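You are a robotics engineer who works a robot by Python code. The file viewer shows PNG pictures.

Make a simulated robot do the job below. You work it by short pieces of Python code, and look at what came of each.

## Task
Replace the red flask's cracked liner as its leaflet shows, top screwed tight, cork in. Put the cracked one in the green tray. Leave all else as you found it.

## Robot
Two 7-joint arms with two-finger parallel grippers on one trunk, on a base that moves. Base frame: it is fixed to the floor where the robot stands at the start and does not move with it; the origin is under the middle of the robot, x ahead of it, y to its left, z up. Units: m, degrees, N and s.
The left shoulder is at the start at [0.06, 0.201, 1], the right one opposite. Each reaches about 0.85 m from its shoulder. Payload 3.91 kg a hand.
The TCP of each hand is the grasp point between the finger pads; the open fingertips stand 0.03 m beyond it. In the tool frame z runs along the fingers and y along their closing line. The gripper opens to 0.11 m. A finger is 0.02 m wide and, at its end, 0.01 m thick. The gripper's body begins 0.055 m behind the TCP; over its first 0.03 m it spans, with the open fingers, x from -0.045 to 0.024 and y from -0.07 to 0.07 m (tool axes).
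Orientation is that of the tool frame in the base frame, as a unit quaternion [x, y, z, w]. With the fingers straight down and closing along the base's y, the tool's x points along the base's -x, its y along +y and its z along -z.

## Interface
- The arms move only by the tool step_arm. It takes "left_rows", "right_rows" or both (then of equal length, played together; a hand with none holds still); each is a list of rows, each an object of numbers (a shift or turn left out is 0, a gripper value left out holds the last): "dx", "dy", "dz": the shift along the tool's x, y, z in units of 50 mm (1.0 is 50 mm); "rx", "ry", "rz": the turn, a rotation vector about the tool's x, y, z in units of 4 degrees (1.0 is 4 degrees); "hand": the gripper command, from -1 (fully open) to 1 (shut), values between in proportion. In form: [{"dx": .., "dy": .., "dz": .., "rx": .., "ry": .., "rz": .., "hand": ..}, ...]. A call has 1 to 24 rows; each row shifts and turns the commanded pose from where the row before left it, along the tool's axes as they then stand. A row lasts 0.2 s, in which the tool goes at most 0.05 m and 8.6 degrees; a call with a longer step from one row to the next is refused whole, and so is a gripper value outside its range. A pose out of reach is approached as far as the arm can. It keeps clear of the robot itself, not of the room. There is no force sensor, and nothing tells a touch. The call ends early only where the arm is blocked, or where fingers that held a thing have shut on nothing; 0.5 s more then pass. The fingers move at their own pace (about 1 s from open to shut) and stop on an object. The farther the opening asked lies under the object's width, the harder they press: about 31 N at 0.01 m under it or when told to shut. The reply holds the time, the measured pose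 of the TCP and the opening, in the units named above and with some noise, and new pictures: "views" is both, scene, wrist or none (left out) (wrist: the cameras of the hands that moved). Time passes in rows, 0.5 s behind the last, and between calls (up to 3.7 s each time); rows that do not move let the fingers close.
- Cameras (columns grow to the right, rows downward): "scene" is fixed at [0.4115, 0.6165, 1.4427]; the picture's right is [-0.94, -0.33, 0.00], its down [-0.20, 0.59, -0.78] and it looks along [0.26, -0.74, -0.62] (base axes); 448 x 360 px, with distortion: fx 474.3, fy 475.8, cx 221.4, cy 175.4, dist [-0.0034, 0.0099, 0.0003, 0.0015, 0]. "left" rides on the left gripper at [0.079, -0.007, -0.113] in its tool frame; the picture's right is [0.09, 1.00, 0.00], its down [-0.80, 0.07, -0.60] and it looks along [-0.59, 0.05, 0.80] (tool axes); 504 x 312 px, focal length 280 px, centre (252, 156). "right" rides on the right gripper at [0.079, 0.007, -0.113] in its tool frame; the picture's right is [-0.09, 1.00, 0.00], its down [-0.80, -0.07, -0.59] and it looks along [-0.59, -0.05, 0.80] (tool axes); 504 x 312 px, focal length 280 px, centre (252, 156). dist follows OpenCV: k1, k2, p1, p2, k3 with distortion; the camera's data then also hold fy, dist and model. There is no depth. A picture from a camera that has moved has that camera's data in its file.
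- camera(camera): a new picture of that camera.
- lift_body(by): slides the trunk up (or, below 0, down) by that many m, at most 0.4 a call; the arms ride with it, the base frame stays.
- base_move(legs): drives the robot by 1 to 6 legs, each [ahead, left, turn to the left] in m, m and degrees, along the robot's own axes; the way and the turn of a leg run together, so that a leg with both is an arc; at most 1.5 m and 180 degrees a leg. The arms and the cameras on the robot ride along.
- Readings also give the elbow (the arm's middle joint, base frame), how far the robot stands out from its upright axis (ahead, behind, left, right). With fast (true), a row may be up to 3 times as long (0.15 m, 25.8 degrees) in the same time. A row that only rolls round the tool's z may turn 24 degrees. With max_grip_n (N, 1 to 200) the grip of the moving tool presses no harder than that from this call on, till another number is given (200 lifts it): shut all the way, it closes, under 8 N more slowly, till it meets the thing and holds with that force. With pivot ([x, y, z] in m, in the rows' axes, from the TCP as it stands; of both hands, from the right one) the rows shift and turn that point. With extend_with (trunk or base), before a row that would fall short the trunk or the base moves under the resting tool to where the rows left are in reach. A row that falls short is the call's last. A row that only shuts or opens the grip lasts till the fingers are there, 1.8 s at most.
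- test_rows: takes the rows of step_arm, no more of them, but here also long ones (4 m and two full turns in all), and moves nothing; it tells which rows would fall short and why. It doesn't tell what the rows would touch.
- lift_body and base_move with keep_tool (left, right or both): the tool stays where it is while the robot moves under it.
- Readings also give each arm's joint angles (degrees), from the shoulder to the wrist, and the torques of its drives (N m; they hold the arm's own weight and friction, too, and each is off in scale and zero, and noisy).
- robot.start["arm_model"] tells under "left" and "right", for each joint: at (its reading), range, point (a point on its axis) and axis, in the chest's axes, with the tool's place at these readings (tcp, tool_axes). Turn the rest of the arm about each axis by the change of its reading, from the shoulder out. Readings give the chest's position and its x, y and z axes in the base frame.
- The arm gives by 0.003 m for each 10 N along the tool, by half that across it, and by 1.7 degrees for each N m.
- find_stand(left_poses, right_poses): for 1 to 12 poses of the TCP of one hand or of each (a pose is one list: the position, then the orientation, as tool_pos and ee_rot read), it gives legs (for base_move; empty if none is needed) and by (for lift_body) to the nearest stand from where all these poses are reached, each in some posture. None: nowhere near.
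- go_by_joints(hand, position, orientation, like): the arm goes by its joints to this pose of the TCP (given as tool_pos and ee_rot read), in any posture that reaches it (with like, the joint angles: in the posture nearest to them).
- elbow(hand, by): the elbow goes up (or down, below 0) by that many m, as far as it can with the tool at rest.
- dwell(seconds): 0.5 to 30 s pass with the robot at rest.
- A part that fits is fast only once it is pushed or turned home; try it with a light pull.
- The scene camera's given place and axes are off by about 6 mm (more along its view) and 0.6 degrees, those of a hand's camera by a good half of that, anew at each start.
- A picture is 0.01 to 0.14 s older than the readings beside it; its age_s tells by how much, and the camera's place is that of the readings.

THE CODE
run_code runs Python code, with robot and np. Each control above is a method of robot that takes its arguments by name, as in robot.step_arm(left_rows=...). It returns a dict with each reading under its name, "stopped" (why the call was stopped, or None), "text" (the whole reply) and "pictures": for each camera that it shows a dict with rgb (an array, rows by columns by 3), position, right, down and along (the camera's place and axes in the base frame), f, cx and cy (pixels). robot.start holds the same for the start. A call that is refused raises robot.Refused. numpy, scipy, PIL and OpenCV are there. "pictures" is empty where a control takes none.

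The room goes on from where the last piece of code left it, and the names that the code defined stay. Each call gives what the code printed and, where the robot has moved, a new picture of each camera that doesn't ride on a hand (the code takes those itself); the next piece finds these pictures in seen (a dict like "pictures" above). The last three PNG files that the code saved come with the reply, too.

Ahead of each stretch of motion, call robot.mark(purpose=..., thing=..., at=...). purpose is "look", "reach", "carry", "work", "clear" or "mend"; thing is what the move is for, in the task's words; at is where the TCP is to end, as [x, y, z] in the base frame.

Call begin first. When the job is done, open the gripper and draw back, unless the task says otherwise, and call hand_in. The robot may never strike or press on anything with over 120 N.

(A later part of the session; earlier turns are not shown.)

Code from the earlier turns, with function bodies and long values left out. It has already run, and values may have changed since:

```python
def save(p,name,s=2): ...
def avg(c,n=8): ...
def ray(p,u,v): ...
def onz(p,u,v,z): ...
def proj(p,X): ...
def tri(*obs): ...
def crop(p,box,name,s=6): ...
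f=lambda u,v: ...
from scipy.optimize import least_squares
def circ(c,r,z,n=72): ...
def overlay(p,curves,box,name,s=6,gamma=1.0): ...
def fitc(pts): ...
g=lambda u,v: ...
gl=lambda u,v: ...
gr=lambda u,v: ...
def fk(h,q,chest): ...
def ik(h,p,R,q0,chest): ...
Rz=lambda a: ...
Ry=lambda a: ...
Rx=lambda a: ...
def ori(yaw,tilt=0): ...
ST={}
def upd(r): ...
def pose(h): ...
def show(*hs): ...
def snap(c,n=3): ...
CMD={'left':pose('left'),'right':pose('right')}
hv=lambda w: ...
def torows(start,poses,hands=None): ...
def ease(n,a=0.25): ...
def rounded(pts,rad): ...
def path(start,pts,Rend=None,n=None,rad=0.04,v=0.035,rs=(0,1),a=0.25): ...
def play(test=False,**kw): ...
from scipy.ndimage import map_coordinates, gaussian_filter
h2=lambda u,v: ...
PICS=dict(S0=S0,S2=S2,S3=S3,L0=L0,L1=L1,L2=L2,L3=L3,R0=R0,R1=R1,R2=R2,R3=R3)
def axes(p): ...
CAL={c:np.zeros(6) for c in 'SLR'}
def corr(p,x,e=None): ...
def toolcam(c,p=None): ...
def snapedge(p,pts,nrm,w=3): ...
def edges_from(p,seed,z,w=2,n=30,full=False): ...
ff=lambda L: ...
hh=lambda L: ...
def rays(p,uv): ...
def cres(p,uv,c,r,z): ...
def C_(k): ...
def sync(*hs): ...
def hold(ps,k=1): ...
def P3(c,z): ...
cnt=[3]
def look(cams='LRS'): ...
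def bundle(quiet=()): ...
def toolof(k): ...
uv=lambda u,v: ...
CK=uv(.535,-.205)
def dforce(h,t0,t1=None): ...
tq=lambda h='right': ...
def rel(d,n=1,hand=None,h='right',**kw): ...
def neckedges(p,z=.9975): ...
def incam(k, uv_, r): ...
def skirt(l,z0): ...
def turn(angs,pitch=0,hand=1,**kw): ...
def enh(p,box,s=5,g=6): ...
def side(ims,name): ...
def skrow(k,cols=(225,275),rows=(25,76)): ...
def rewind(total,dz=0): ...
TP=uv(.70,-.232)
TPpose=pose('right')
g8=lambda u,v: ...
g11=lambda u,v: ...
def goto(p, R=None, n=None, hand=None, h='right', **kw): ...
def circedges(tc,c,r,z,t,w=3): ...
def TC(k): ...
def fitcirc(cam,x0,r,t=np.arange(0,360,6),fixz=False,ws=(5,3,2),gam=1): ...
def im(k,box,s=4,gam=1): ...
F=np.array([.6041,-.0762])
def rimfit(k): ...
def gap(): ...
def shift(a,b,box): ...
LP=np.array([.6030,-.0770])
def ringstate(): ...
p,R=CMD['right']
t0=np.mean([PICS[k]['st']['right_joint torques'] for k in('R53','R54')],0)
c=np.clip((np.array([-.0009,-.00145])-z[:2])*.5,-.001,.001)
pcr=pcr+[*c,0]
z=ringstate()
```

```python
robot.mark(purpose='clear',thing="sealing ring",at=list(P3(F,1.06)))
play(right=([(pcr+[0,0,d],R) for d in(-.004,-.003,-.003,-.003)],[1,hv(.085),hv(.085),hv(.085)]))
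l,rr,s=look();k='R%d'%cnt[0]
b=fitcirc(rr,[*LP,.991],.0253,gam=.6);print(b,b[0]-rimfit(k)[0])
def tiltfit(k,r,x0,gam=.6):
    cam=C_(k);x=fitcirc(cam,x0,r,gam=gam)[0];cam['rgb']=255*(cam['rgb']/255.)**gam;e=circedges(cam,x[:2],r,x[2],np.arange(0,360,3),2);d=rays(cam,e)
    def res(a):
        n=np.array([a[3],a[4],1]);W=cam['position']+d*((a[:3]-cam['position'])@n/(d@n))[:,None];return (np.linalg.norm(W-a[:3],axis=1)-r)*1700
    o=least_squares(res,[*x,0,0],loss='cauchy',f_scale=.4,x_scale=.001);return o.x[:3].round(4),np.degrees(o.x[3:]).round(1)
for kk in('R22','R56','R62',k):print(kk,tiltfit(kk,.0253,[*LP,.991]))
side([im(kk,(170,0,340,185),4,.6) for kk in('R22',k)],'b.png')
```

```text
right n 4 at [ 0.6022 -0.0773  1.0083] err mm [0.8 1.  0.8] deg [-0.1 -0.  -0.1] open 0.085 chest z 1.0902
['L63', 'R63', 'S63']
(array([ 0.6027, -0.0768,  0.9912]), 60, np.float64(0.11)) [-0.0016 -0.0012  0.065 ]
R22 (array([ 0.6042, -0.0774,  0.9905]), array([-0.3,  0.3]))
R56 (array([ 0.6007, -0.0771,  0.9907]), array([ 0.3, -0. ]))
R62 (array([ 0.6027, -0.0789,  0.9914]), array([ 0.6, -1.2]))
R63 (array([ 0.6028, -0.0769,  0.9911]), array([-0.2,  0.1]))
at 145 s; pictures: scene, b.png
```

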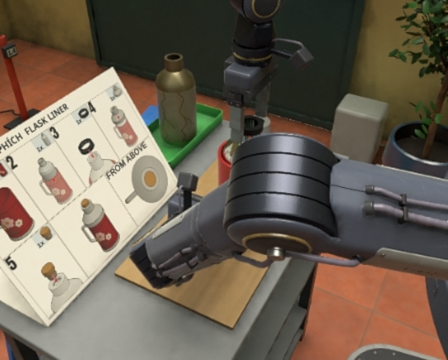

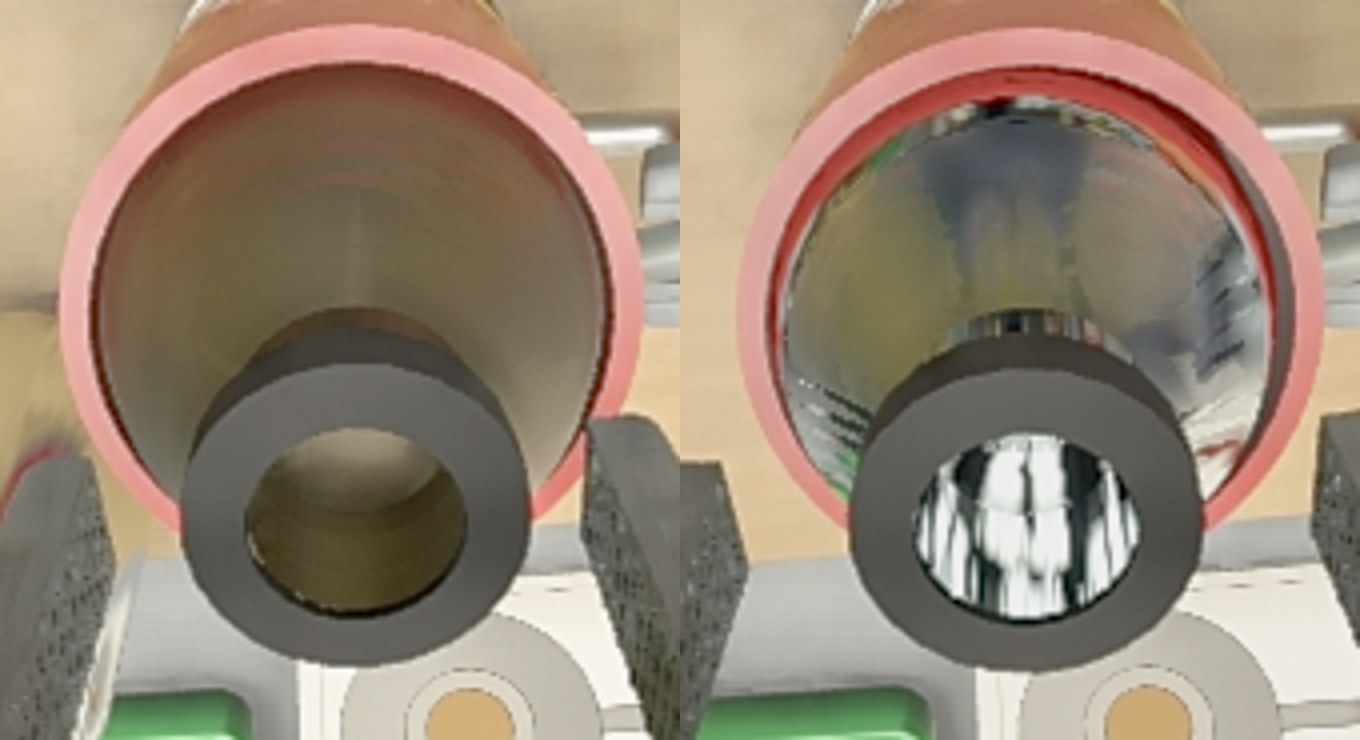

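```python
robot.mark(purpose='reach',thing="flask's top",at=list(TPpose[0]))
q=P3(TP,.8292)
pr=path(CMD['right'],[P3(CMD['right'][0],1.07),P3(q,1.03),q],ori(80),rad=.09,v=.045,a=.2,rs=(.1,.85))
print(len(pr),play(test=True,right=(pr,hv(.085)))['text'])
play(right=(pr,hv(.085)));show('right')
rr,s=look('RS');k='R%d'%cnt[0];print(fitcirc(TC(k),[0,0,.006],.03));save(rr,'b.png',2);side([im(k,(210,90,290,170),8,.7) for k in('S20','S%d'%cnt[0])],'c.png')
for kk in('R9','R10','R11','R13','R15','R18'):print(kk,fitcirc(TC(kk),[0,0,.006],.03))
```

```text
18 every row is in reach
right n 18 at [ 0.6556 -0.3425  0.8311] err mm [ 2.3 -0.1  1.9] deg [0.1 0.1 0. ] open 0.085 chest z 1.0892
right [0.6556, -0.3425, 0.8311] [-0.643, 0.766, 0.001, 0.0] open 0.085 q [31.1, 58.0, 26.1, 72.9, -51.1, 57.4, -66.7] tau [-6.17, -17.45, 4.32, -3.57, 0.05, 0.1, 0.14]
['R64', 'S64']
(array([-0.0003,  0.0004,  0.007 ]), 60, np.float64(0.1))
R9 (array([-0.001 , -0.    ,  0.0051]), 60, np.float64(0.11))
R10 (array([ 0.0009, -0.    ,  0.005 ]), 59, np.float64(0.18))
R11 (array([0.0009, 0.    , 0.0048]), 60, np.float64(0.19))
R13 (array([-0.0004,  0.0005,  0.0057]), 60, np.float64(0.11))
R15 (array([-0.0001, -0.0001,  0.0056]), 60, np.float64(0.18))
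R18 (array([-0.0002, -0.0001,  0.0063]), 60, np.float64(0.11))
at 150 s; pictures: scene, b.png, c.png
```

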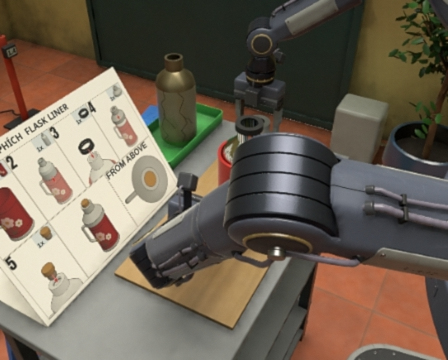

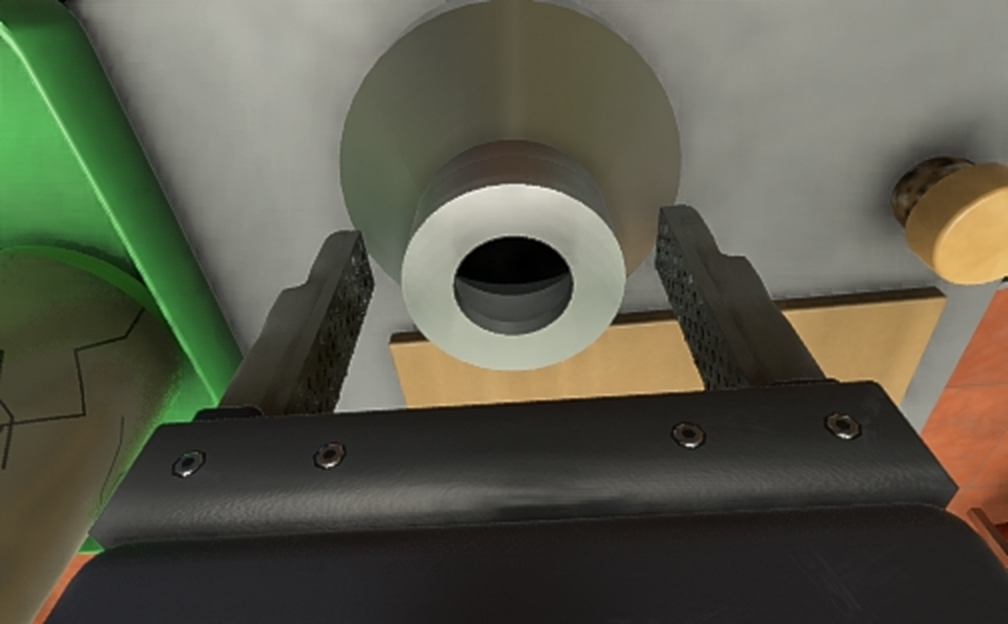

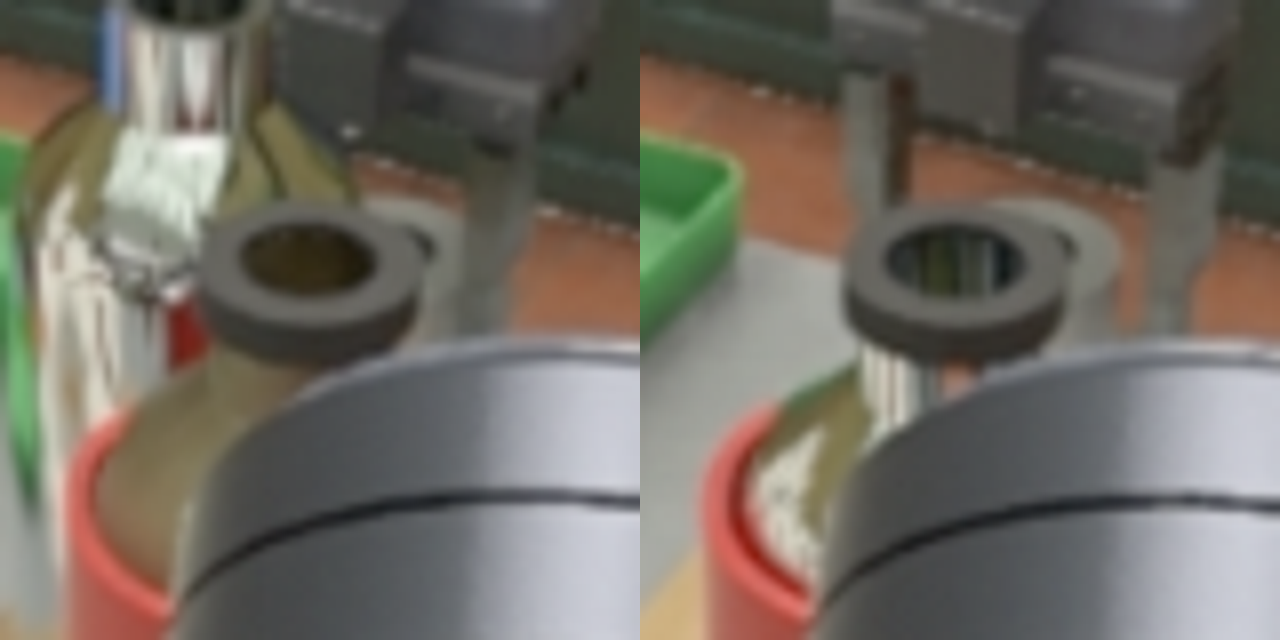

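```python
robot.mark(purpose='carry',thing="flask's top",at=list(P3(F,1.012)))
play(right=([CMD['right']],1))
p,R=CMD['right'];c=np.array([.6032,-.0768])-[.0009,.0003]
pr=path(CMD['right'],[P3(p,1.115),P3(c,1.115),P3(c,1.036)],ori(200),rad=.1,v=.045,a=.25,rs=(.15,.9))
print(len(pr),play(test=True,right=(pr,1))['text']);print([(round(float(np.linalg.norm(a[:2]-c)),3),round(float(a[2]-.0905),3)) for a,_ in pr[8:]])
```

```text
right n 1 at [ 0.6554 -0.3427  0.8315] err mm [ 2.1 -0.3  2.3] deg [-0.3  0.2 -0.1] open 0.0573 chest z 1.0892
25 every row is in reach
[(0.27, 0.922), (0.268, 0.953), (0.258, 0.982), (0.238, 1.006), (0.21, 1.019), (0.18, 1.024), (0.149, 1.024), (0.118, 1.024), (0.087, 1.024), (0.056, 1.024), (0.026, 1.023), (0.005, 1.007), (0.0, 0.986), (0.0, 0.969), (0.0, 0.957), (0.0, 0.949), (0.0, 0.946)]
at 151 s; pictures: scene
```

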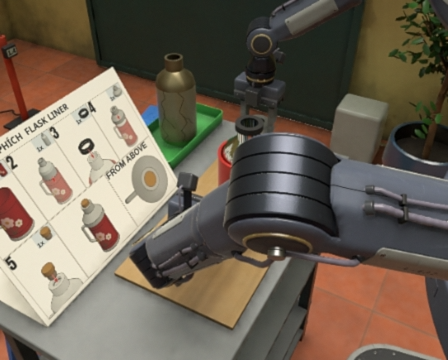

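```python
pr=path(CMD['right'],[P3(p,1.115),P3(c,1.115),P3(c,1.034)],ori(200),rad=.1,n=24,a=.25,rs=(.1,.93))
play(right=(pr,1));show('right');t0=tq()
def topstate():
    l,rr=look('LR');k='R%d'%cnt[0];a=fitcirc(TC(k),[0,0,.007],.03);zs=ST['right_tool_pos'][2]-a[0][2]-.0838
    b=fitcirc(l,[*F,zs],.0604,t=np.arange(40,125,2),ws=(4,2,1.5),fixz=True)
    print('in hand',a,'skirt z',round(zs,4),b,'row',skrow('L%d'%cnt[0]),'force',dforce('right',t0),tq(),'left',tq('left'));crop(l,(140,0,370,110),'a.png',5);return zs
topstate();save(PICS['R%d'%cnt[0]],'b.png',2)
```

```text
right n 24 at [ 0.6045 -0.074   1.0355] err mm [2.2 3.1 1.5] deg [-0.3  0.3  0.2] open 0.0573 chest z 1.0902
right [0.6045, -0.074, 1.0355] [0.984, 0.175, -0.003, 0.002] open 0.0573 q [9.5, 50.5, 52.4, 81.4, -54.6, 83.9, -148.9] tau [-5.62, -15.48, 5.55, -3.66, 0.0, 0.01, 0.08]
['L65', 'R65']
Traceback (most recent call last):
  File "code34", line 14, in <lambda>
    o=least_squares(lambda a:cres(cam,e,a[:2],r,x0[2] if fixz else a[2]),x,loss='cauchy',f_scale=.4,x_scale=.001);x=o.x
                             ~~~~^^^^^^^^^^^^^^^^^^^^^^^^^^^^^^^^^^^^^^^
  File "code9", line 76, in cres
    d0=dist(uv);gx=dist(uv+[.1,0])-d0;gy=dist(uv+[0,.1])-d0;return d0/np.hypot(gx,gy)*.1
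  File "code9", line 75, in dist
    d=rays(p,uv);W=p['position']+d*((z-p['position'][2])/d[:,2])[:,None];return np.linalg.norm(W[:,:2]-c,axis=1)-r
  File "code9", line 71, in rays
    else: xy=(uv-[p['cx'],p['cy']])/p['f']
              ~~^~~~~~~~~~~~~~~~~~
ValueError: operands could not be broadcast together with shapes (0,) (2,)
at 157 s; pictures: scene
```

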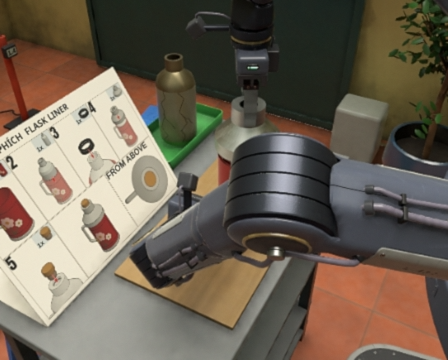

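```python
print(fitcirc(TC('R65'),[0,0,.007],.03));crop(PICS['L65'],(140,0,370,110),'a.png',5);save(PICS['R65'],'b.png',2)
print(toolof('R65'),toolof('R15'),toolof('R18'))
s=corr(snap('scene',5),CAL['S']);c=pose('right')[0]
print(fitcirc(s,[c[0],c[1],c[2]-.007],.016,fixz=True,ws=(2,2)),fitcirc(C_('S5'),[*F,.9978],.016,fixz=True,ws=(2,2)))
```

```text
(array([-0.    ,  0.    ,  0.0071]), 60, np.float64(0.14))
[ 0.60382153 -0.07331443  1.03492192] [ 0.60418831 -0.07570694  1.00731715] [ 0.60435821 -0.07708652  1.01328025]
(array([ 0.6044, -0.0765,  1.0285]), 34, np.float64(0.12)) (array([ 0.604 , -0.0769,  0.9978]), 60, np.float64(0.34))
at 157 s; pictures: a.png, b.png
```

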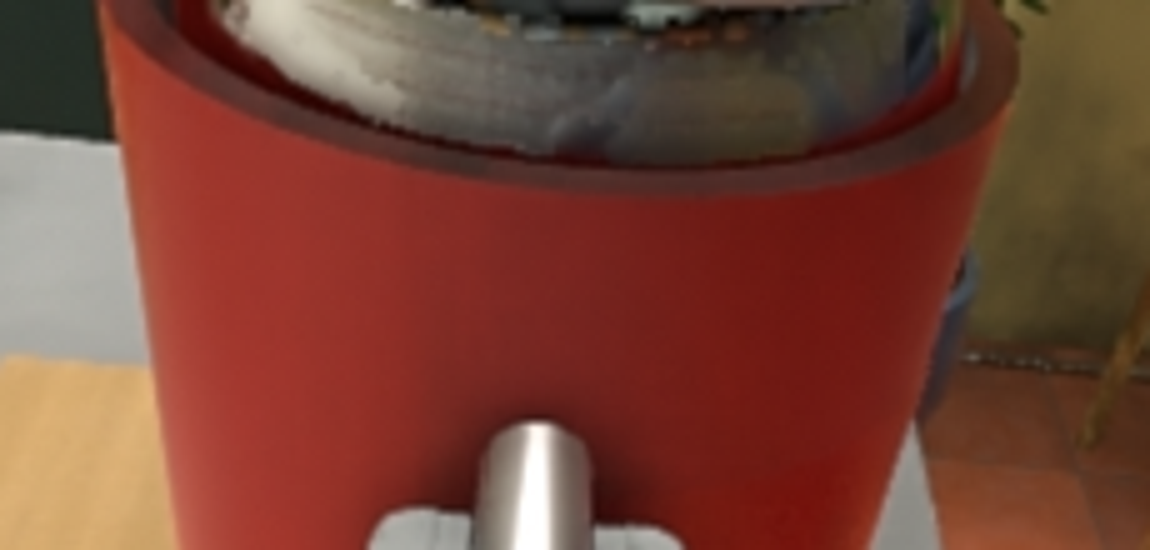

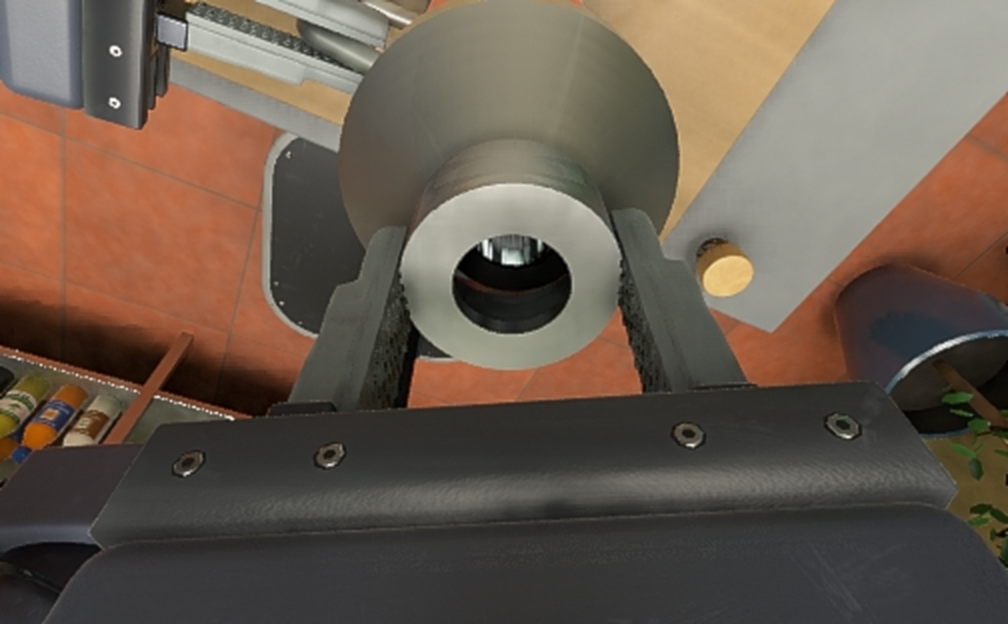

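```python
rr=C_('R65');a=fitcirc(rr,[*F,1.028],.03)[0];print('top',a)
print(fitcirc(rr,[*F,.991],.0159,t=np.arange(160,240,4),fixz=True,ws=(3,2),gam=.4),fitcirc(rr,[*F,.991],.0253,t=np.arange(170,230,3),fixz=True,ws=(2,2),gam=.4))
overlay(rr,[circ(a,.0159,.991),circ(a,.0253,.991),circ(a,.0155,.987),circ(a,.016,a[2])],(215,105,295,180),'a.png',12,.4)
```

```text
top [ 0.6039 -0.0733  1.0282]
(array([ 0.6037, -0.0747,  0.991 ]), 20, np.float64(0.18)) (array([ 0.6027, -0.0753,  0.991 ]), 20, np.float64(0.1))
at 157 s; pictures: a.png
```

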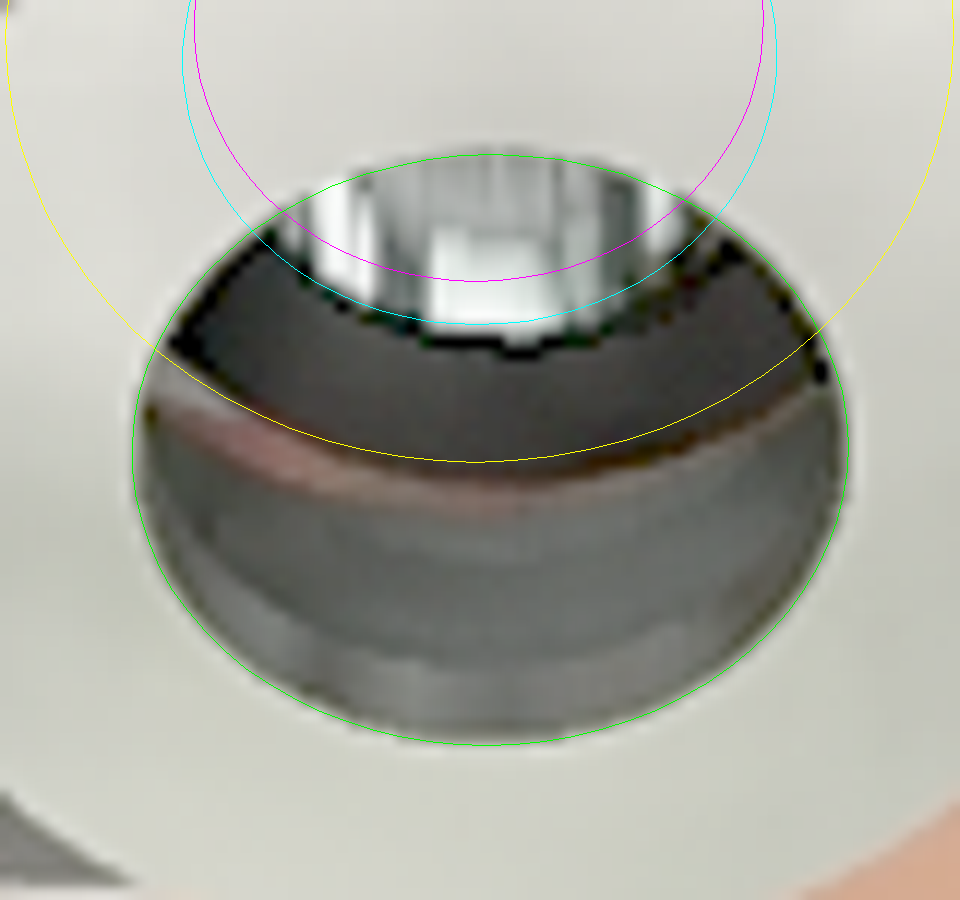

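```python
def skrow(k,cols=(225,275),rows=(15,76)):
    a=PICS[k]['rgb'].astype(float)[rows[0]:rows[1],cols[0]:cols[1],1];o=[]
    for c in a.T:
        gd=-np.gradient(gaussian_filter(c,.8));
        if rows[0]==15: gd[:12]=0
        i=int(np.clip(gd.argmax(),2,len(c)-3));w=gd[i-2:i+3].clip(0);o.append(rows[0]+(w*np.arange(i-2,i+3)).sum()/w.sum())
    return round(float(np.median(o)),2)
print([(k,skrow(k)) for k in('L4','L5','L8','L9','L17','L18')])
print(fitcirc(C_('L17'),[*F,.914+.0067],.0604,t=np.arange(40,125,2),ws=(4,2,1.5),fixz=True))
p,R=CMD['right']
play(right=([(p+[0,-.0008,-d],R) for d in(.002,.005,.008,.011,.013,.014)],1));topstate()
```

```text
[('L4', 66.67), ('L5', 66.73), ('L8', 66.72), ('L9', 66.7), ('L17', 53.94), ('L18', 46.7)]
(array([ 0.6035, -0.0805,  0.9207]), 43, np.float64(0.12))
right n 6 at [ 0.6041 -0.0765  1.0217] err mm [1.8 1.4 1.7] deg [-0.3  0.3  0.2] open 0.0573 chest z 1.0902
['L66', 'R66']
in hand (array([-0.    , -0.    ,  0.0071]), 60, np.float64(0.11)) skirt z 0.9308 (array([ 0.6031, -0.0781,  0.9308]), 43, np.float64(0.1)) row 32.83 force [ 1.37  0.39  0.89 -0.16  0.36  0.05] [ -5.4  -15.17   5.58  -3.34  -0.02  -0.09   0.13] left [ -6.14 -16.73   2.52  -2.26   0.25   0.18  -0.09]
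at 158 s; pictures: scene, a.png
```

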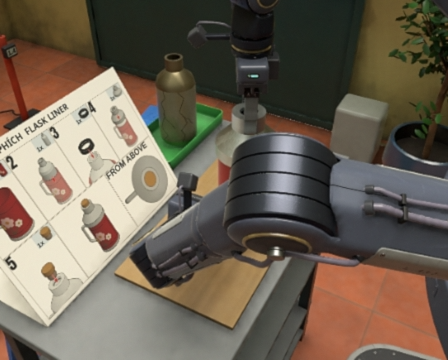

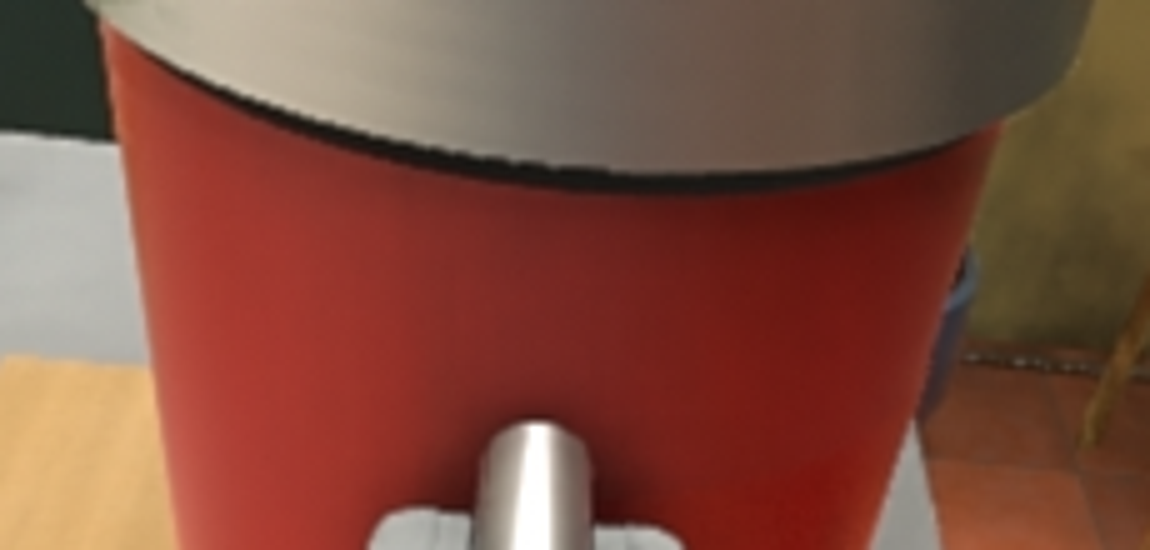

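```python
p,R=CMD['right'];t0=(t0+tq())/2
play(right=([(p+[.0004,0,-d],R) for d in(.002,.004,.006,.008,.010,.0115,.012)],1));topstate()
```

```text
right n 7 at [ 0.6032 -0.0765  1.013 ] err mm [0.5 1.4 5. ] deg [-0.2 -0.   0.1] open 0.0573 chest z 1.0899
['L67', 'R67']
in hand (array([-0.0001, -0.    ,  0.0072]), 60, np.float64(0.2)) skirt z 0.922 (array([ 0.6032, -0.0773,  0.922 ]), 43, np.float64(0.11)) row 52.24 force [-1.62 -1.32  7.31  0.27 -0.13  0.03] [ -4.73 -12.34   3.75  -2.56  -0.16  -0.16   0.13] left [ -6.09 -16.24   2.63  -3.12   0.29   0.41  -0.03]
at 160 s; pictures: scene, a.png
```

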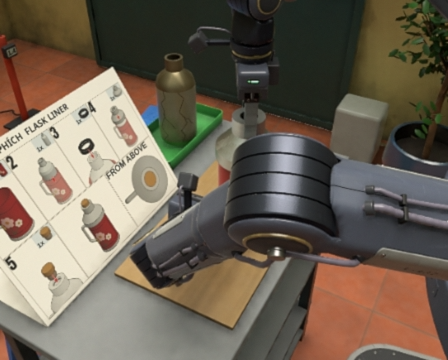

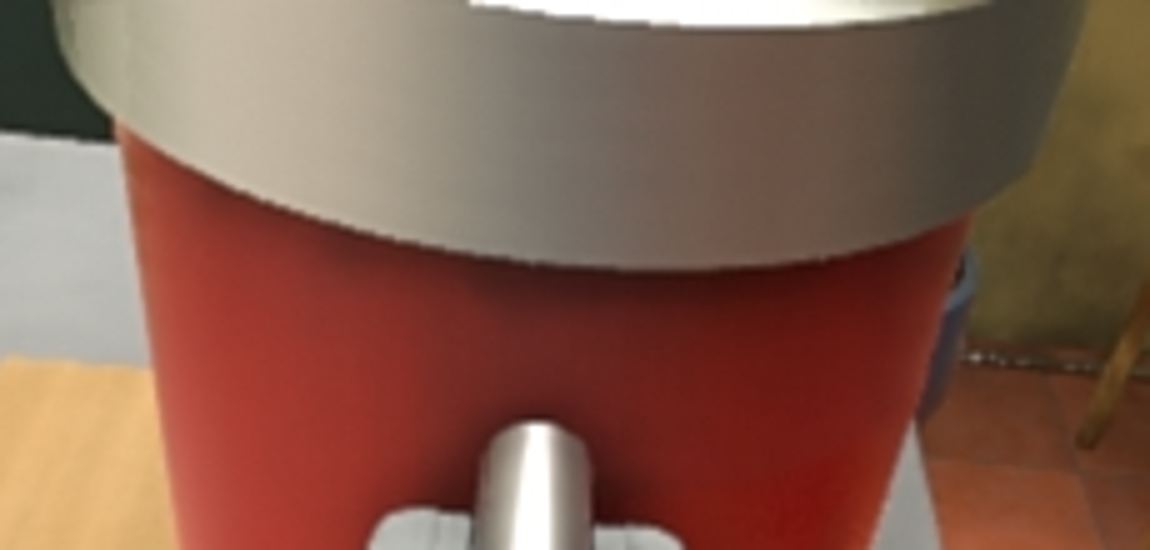

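```python
robot.mark(purpose='work',thing="flask's top",at=list(P3(F,1.005)))
turn([-6,-12,-20,-24,-24,-22,-12],pitch=.002);topstate()
```

```text
right n 7 at [ 0.6042 -0.0753  1.0115] err mm [1.5 2.6 4.2] deg [0.1 0.2 0.3] open 0.0573 chest z 1.0906
['L68', 'R68']
in hand (array([-0.0001,  0.    ,  0.0072]), 59, np.float64(0.19)) skirt z 0.9205 (array([ 0.6031, -0.0782,  0.9205]), 43, np.float64(0.1)) row 54.19 force [-6.62  0.01  6.52  0.3  -1.05  0.09] [ -4.24 -12.98   2.82  -3.6   -0.32  -0.07   0.18] left [ -5.92 -16.43   2.57  -2.86   0.24   0.45   0.  ]
at 161 s; pictures: scene, a.png
```

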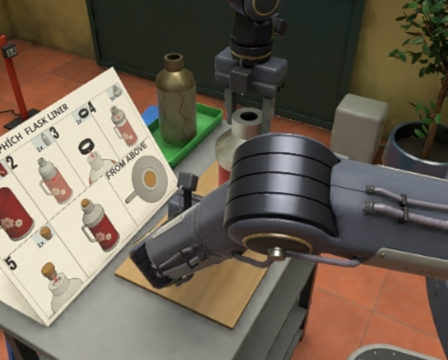

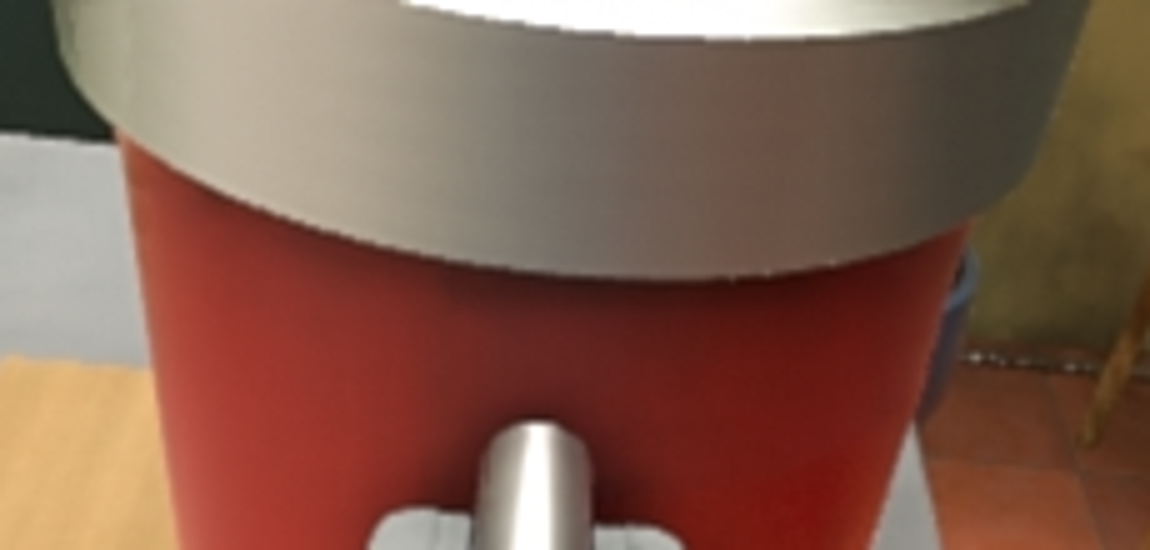

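```python
turn([-12,-22,-24,-24,-24,-24,-24,-24,-22,-12],pitch=0);topstate();show('right')
rewind(320,.001);topstate()
play(right=([CMD['right']],1))
turn([-12,-22]+[-23]*11+[-21,-12],pitch=.003);topstate();show('right')
```

```text
right n 10 at [ 0.6023 -0.0775  1.0098] err mm [-0.4  0.4  2.5] deg [-0.2  0.2 -0.1] open 0.0573 chest z 1.0906
['L69', 'R69']
in hand (array([-0.0001, -0.    ,  0.0072]), 60, np.float64(0.15)) skirt z 0.9188 (array([ 0.6048, -0.0749,  0.9188]), 43, np.float64(0.13)) row 57.71 force [-14.21   3.36   1.97  -0.19  -2.93   0.14] [ -4.83 -12.63   0.74  -5.18  -0.01   0.15   0.16] left [ -5.62 -16.37   2.35  -2.55   0.26   0.29  -0.07]
right [0.6023, -0.0775, 1.0098] [0.914, 0.406, -0.002, 0.001] open 0.0573 q [-28.9, 42.0, -14.3, 83.7, -11.0, 61.8, 155.4] tau [-4.83, -12.63, 0.74, -5.18, -0.01, 0.15, 0.16]
right n 18 at [ 0.6019 -0.0778  1.0095] err mm [-0.8  0.1  1.2] deg [-0.5  0.1  0. ] open 0.0763 chest z 1.0895
['L70', 'R70']
in hand (array([-0.0003, -0.0006,  0.0069]), 60, np.float64(0.2)) skirt z 0.9188 (array([ 0.6043, -0.0749,  0.9188]), 43, np.float64(0.1)) row 57.69 force [ 0.12 -1.16  0.16  0.3  -0.04 -0.02] [ -5.93 -14.93   5.69  -3.23  -0.01   0.06   0.09] left [ -5.94 -16.38   2.6   -2.81   0.29   0.2    0.  ]
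right n 1 at [ 0.602  -0.0775  1.0101] err mm [-0.7  0.4  1.8] deg [-0.4  0.2 -0.1] open 0.0587 chest z 1.0895
right n 15 at [ 0.6025 -0.0756  1.0078] err mm [-0.2  2.3  2.1] deg [-0.1 -0.   0.3] open 0.0587 chest z 1.0899
['L71', 'R71']
in hand (array([-0.0003,  0.    ,  0.0077]), 60, np.float64(0.1)) skirt z 0.9163 (array([ 0.6044, -0.0747,  0.9163]), 43, np.float64(0.19)) row 62.83 force [-12.15   3.53   0.6   -0.41  -2.48   0.2 ] [ -5.08 -13.73   1.13  -5.34   0.14   0.05   0.22] left [ -5.75 -16.51   2.53  -2.78   0.3    0.33  -0.04]
right [0.6025, -0.0756, 1.0078] [0.913, 0.409, 0.0, 0.001] open 0.0587 q [-28.2, 42.0, -13.2, 84.1, -12.0, 61.4, 155.9] tau [-5.08, -13.73, 1.13, -5.34, 0.14, 0.05, 0.22]
at 172 s; pictures: scene, a.png
```

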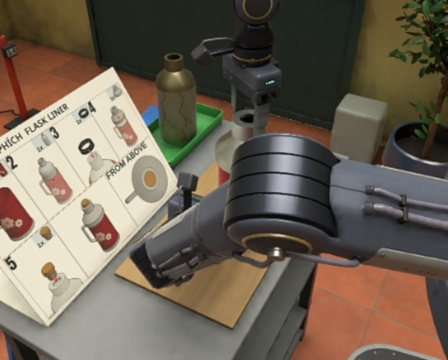

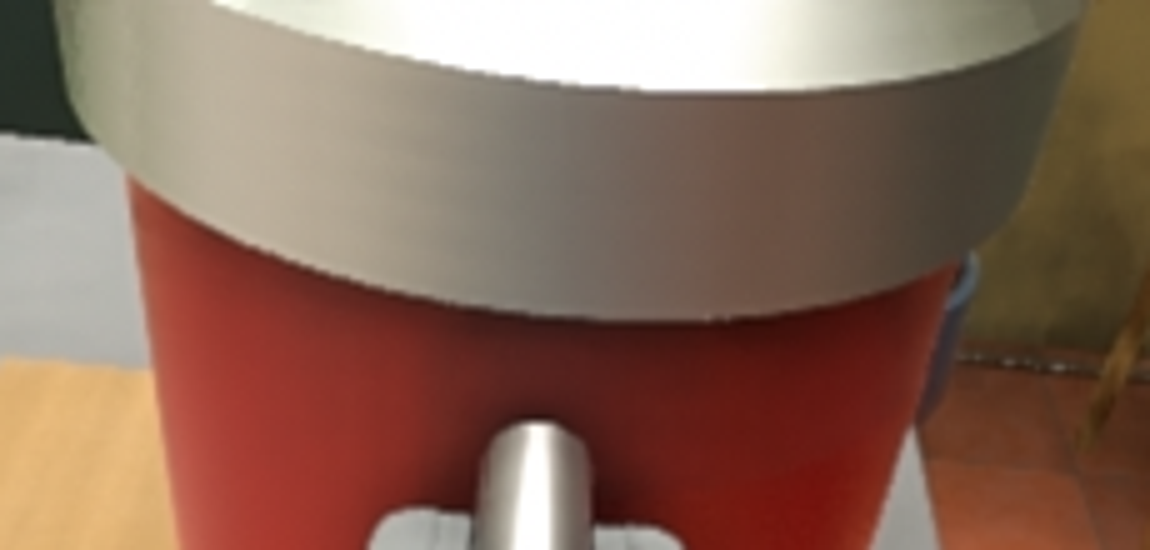

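```python
rewind(315,0)
play(right=([CMD['right']],1))
turn([-12,-22]+[-23]*7+[-17,-10,-5],pitch=.003);topstate();show()
```

```text
right n 18 at [ 0.6045 -0.0767  1.0069] err mm [1.8 1.2 1.2] deg [-0.2  0.1 -0. ] open 0.0756 chest z 1.0893
right n 1 at [ 0.6045 -0.0762  1.0059] err mm [1.8 1.7 0.2] deg [-0.2  0.2 -0. ] open 0.0579 chest z 1.0893
right n 12 at [ 0.6043 -0.0756  1.0049] err mm [1.6 2.3 1.1] deg [ 0.2  0.2 -0. ] open 0.0579 chest z 1.0888
['L72', 'R72']
in hand (array([-0.0007,  0.0001,  0.0073]), 59, np.float64(0.13)) skirt z 0.9138 (array([ 0.6043, -0.0758,  0.9138]), 43, np.float64(0.1)) row 66.09 force [-10.09   4.32   0.87  -0.05  -1.84   0.25] [ -4.3  -15.34   1.13  -5.36  -0.42   0.18   0.31] left [ -5.5  -16.07   2.43  -3.01   0.21   0.46  -0.06]
left [0.6166, 0.0163, 0.8884] [-0.508, 0.586, -0.412, -0.479] open 0.0117 q [11.9, 71.1, 7.0, 74.3, 51.9, 69.9, 40.7] tau [-5.5, -16.07, 2.43, -3.01, 0.21, 0.46, -0.06]
right [0.6043, -0.0756, 1.0049] [0.375, 0.927, 0.001, -0.002] open 0.0579 q [-15.3, 41.5, 6.3, 84.2, -25.5, 64.0, 77.5] tau [-4.3, -15.34, 1.13, -5.36, -0.42, 0.18, 0.31]
at 181 s; pictures: scene, a.png
```

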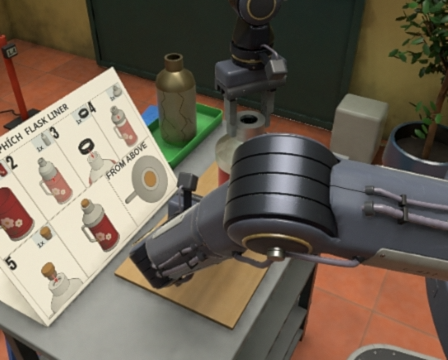

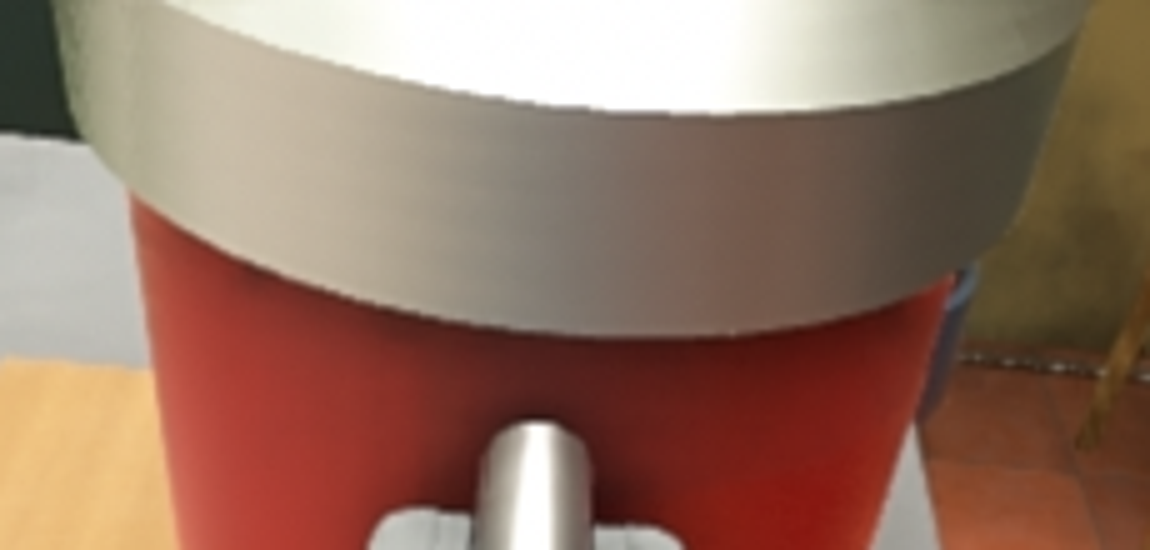

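```python
tot=879
for a in([-4,-6,-4],[-4,-4],[-3,-3]):
    turn(a,pitch=.003);tot-=sum(a);print(tot);topstate()
    if tq()[6]>.85:break
show()
```

```text
right n 3 at [ 0.6045 -0.0765  1.0054] err mm [1.8 1.4 1.7] deg [-0.2  0.1  0.7] open 0.057 chest z 1.0888
893
['L73', 'R73']
in hand (array([0.001 , 0.    , 0.0075]), 58, np.float64(0.17)) skirt z 0.9141 (array([ 0.6024, -0.0775,  0.9141]), 43, np.float64(0.09)) row 66.29 force [-8.24  1.24  1.04 -0.25 -1.86  0.57] [ -5.6  -14.64   2.3   -4.86   0.55   0.06   0.62] left [ -6.16 -15.79   2.47  -2.69   0.32   0.43   0.06]
right n 2 at [ 0.6027 -0.0759  1.0061] err mm [0.  2.  2.5] deg [-0.1  0.1  1.1] open 0.057 chest z 1.0888
901
['L74', 'R74']
in hand (array([0.001 , 0.    , 0.0074]), 58, np.float64(0.1)) skirt z 0.9149 (array([ 0.6021, -0.0757,  0.9149]), 43, np.float64(0.11)) row 66.53 force [-10.74   0.07   1.03  -0.28  -1.97   0.77] [ -5.53 -14.65   2.46  -5.74   0.65  -0.42   0.82] left [ -6.36 -15.79   2.78  -2.2    0.28   0.62   0.15]
right n 2 at [ 0.6029 -0.0764  1.006 ] err mm [0.2 1.5 2.5] deg [-0.1  0.2  1.2] open 0.057 chest z 1.0888
907
['L75', 'R75']
in hand (array([ 0.0011, -0.    ,  0.0075]), 57, np.float64(0.19)) skirt z 0.9147 (array([ 0.6024, -0.0762,  0.9147]), 43, np.float64(0.1)) row 66.7 force [-11.6    1.34   0.58  -0.18  -1.99   0.79] [ -5.14 -14.96   1.76  -6.04   0.34  -0.37   0.84] left [ -5.84 -15.67   2.82  -1.88   0.17   0.66   0.11]
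left [0.6171, 0.0166, 0.8883] [-0.503, 0.589, -0.411, -0.481] open 0.0117 q [11.8, 71.4, 6.9, 73.5, 51.5, 70.8, 40.9] tau [-5.84, -15.67, 2.82, -1.88, 0.17, 0.66, 0.11]
right [0.6029, -0.0764, 1.006] [0.579, 0.815, -0.002, -0.001] open 0.057 q [-19.6, 41.4, -0.3, 84.2, -21.1, 63.0, 101.3] tau [-5.14, -14.96, 1.76, -6.04, 0.34, -0.37, 0.84]
at 183 s; pictures: scene, a.png
```

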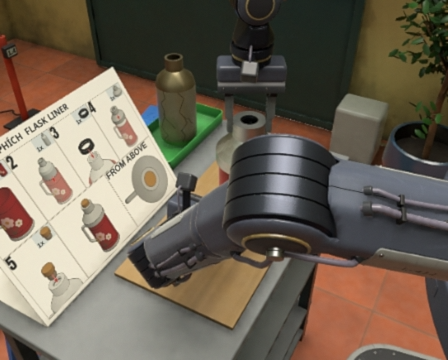

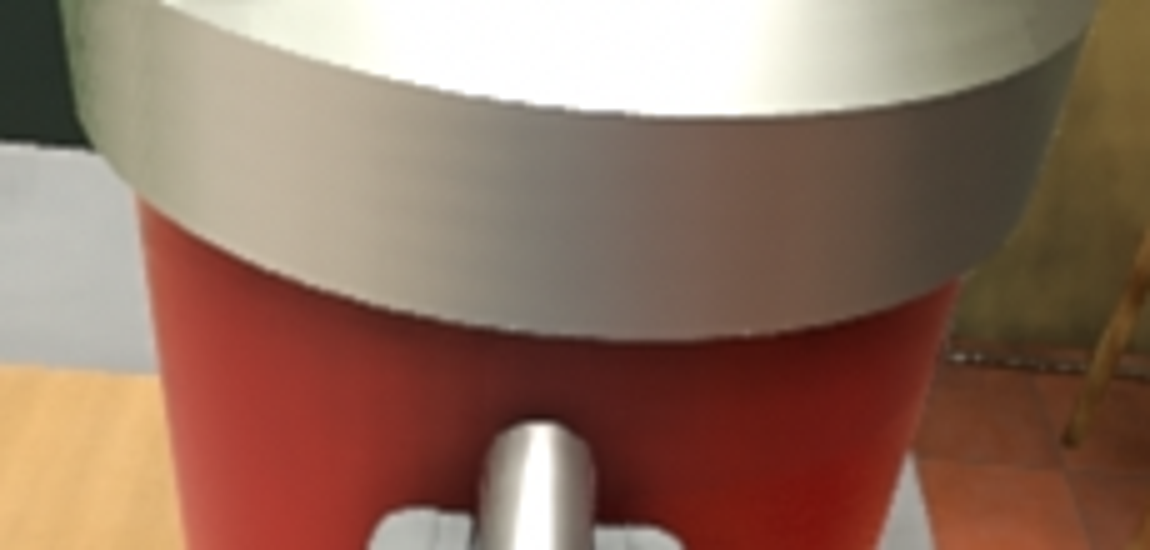

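```python
for a in([-2.5,-2.5],[-2.5,-2.5]):
    turn(a,pitch=0);tot-=sum(a);print(tot);topstate()
    if tq()[6]>1.05:break
show()
```

```text
right n 2 at [ 0.6024 -0.076   1.0061] err mm [-0.3  1.9  2.6] deg [-0.4  0.3  2. ] open 0.0576 chest z 1.0888
912.0
['L76', 'R76']
in hand (array([ 0.0018, -0.0001,  0.0076]), 58, np.float64(0.1)) skirt z 0.9147 (array([ 0.6009, -0.0768,  0.9147]), 43, np.float64(0.09)) row 66.7 force [-15.77  -0.38   1.66   0.21  -2.35   1.27] [ -4.93 -14.34   1.23  -6.99   0.32  -0.77   1.3 ] left [ -6.41 -15.22   2.91  -1.04   0.12   0.74   0.24]
left [0.6177, 0.0162, 0.8871] [-0.499, 0.591, -0.411, -0.483] open 0.0118 q [11.8, 71.6, 6.9, 72.9, 51.2, 71.3, 40.9] tau [-6.41, -15.22, 2.91, -1.04, 0.12, 0.74, 0.24]
right [0.6024, -0.076, 1.0061] [0.609, 0.793, -0.004, 0.0] open 0.0576 q [-20.6, 41.5, -1.5, 84.2, -20.5, 63.1, 105.2] tau [-4.93, -14.34, 1.23, -6.99, 0.32, -0.77, 1.3]
at 184 s; pictures: scene, a.png
```

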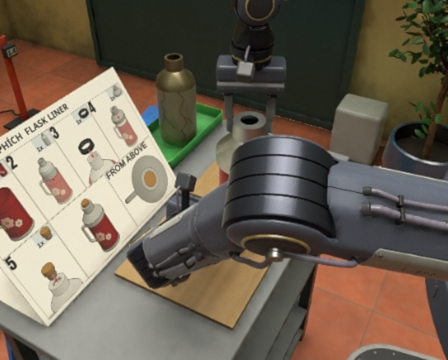

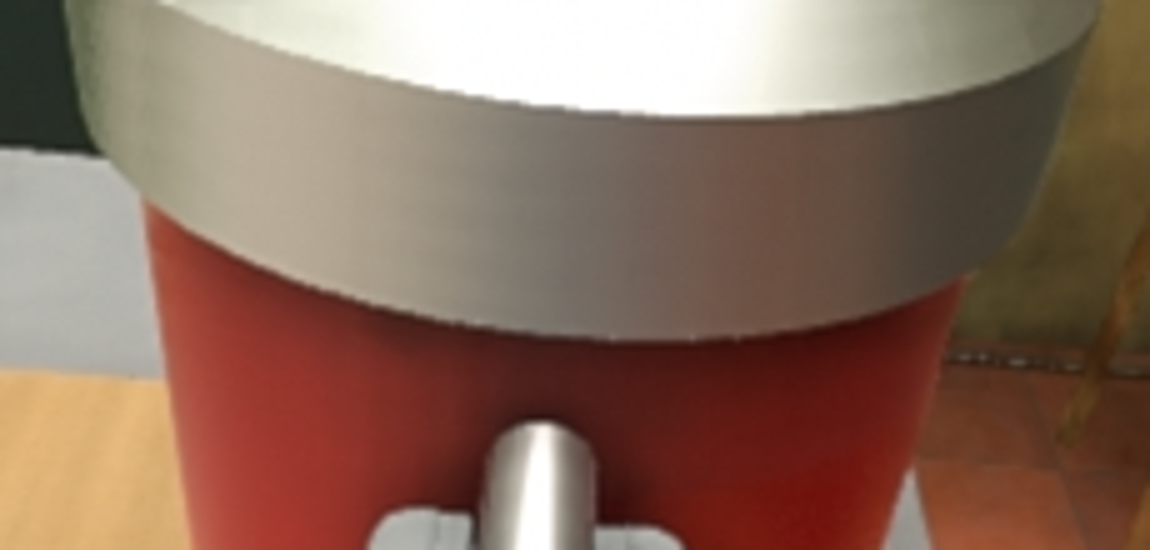

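```python
robot.mark(purpose='clear',thing="flask's top",at=list(P3(F,1.06)))
play(right=([CMD['right']]*3,hv(.078)));topstate();save(PICS['R%d'%cnt[0]],'a.png',2)
robot.mark(purpose='reach',thing="cork",at=list(P3(CK,.7945)))
q=P3(CK-[.0008,0],.793)
pr=path(CMD['right'],[P3(CMD['right'][0],1.075),P3(q,1.05),q],ori(-10),rad=.1,v=.045,a=.2,rs=(.1,.8))
print(len(pr),play(test=True,right=(pr,hv(.078)))['text'])
play(right=(pr,[hv(.078)]*7+[hv(.065)]*(len(pr)-7)))
l,rr,s=look();k='R%d'%cnt[0];print(skrow('L%d'%cnt[0]),fitcirc(TC(k),[0,0,.016],.0196,t=np.arange(95,270,4)),fitcirc(TC('R6'),[0,0,.014],.0196,t=np.arange(95,270,4)));save(rr,'b.png',2);show()
```

```text
right n 3 at [ 0.6026 -0.0771  1.0051] err mm [-0.1  0.8  1.6] deg [-0.3  0.4  0.1] open 0.0779 chest z 1.0889
['L77', 'R77']
in hand (array([ 0.0008, -0.0001,  0.0079]), 60, np.float64(0.1)) skirt z 0.9134 (array([ 0.6024, -0.0771,  0.9134]), 43, np.float64(0.1)) row 66.68 force [-10.11   2.54   0.73  -0.32  -2.16   0.05] [ -5.77 -14.5    1.85  -5.08   0.16   0.09   0.07] left [ -5.77 -17.08   2.34  -3.1    0.55  -0.01   0.1 ]
15 every row is in reach
right n 15 at [ 0.4946 -0.2901  0.7955] err mm [ 0.6 -1.1  2.5] deg [-0.3  0.3 -0.3] open 0.0656 chest z 1.0888
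['L78', 'R78', 'S78']
66.7 (array([-0.0007,  0.    ,  0.0155]), 44, np.float64(0.11)) (array([0.001 , 0.    , 0.0125]), 44, np.float64(0.14))
left [0.6165, 0.0157, 0.8871] [-0.506, 0.587, -0.412, -0.478] open 0.0117 q [11.9, 71.1, 7.0, 74.2, 51.8, 70.1, 40.6] tau [-6.14, -16.33, 2.79, -3.6, 0.66, 0.01, 0.07]
right [0.4946, -0.2901, 0.7955] [0.09, 0.996, -0.003, -0.002] open 0.0656 q [11.9, 45.9, -7.7, 112.1, -41.3, 21.3, 31.9] tau [-5.1, -13.49, 1.5, -1.54, 0.02, -0.03, 0.12]
at 190 s; pictures: scene, a.png, b.png
```

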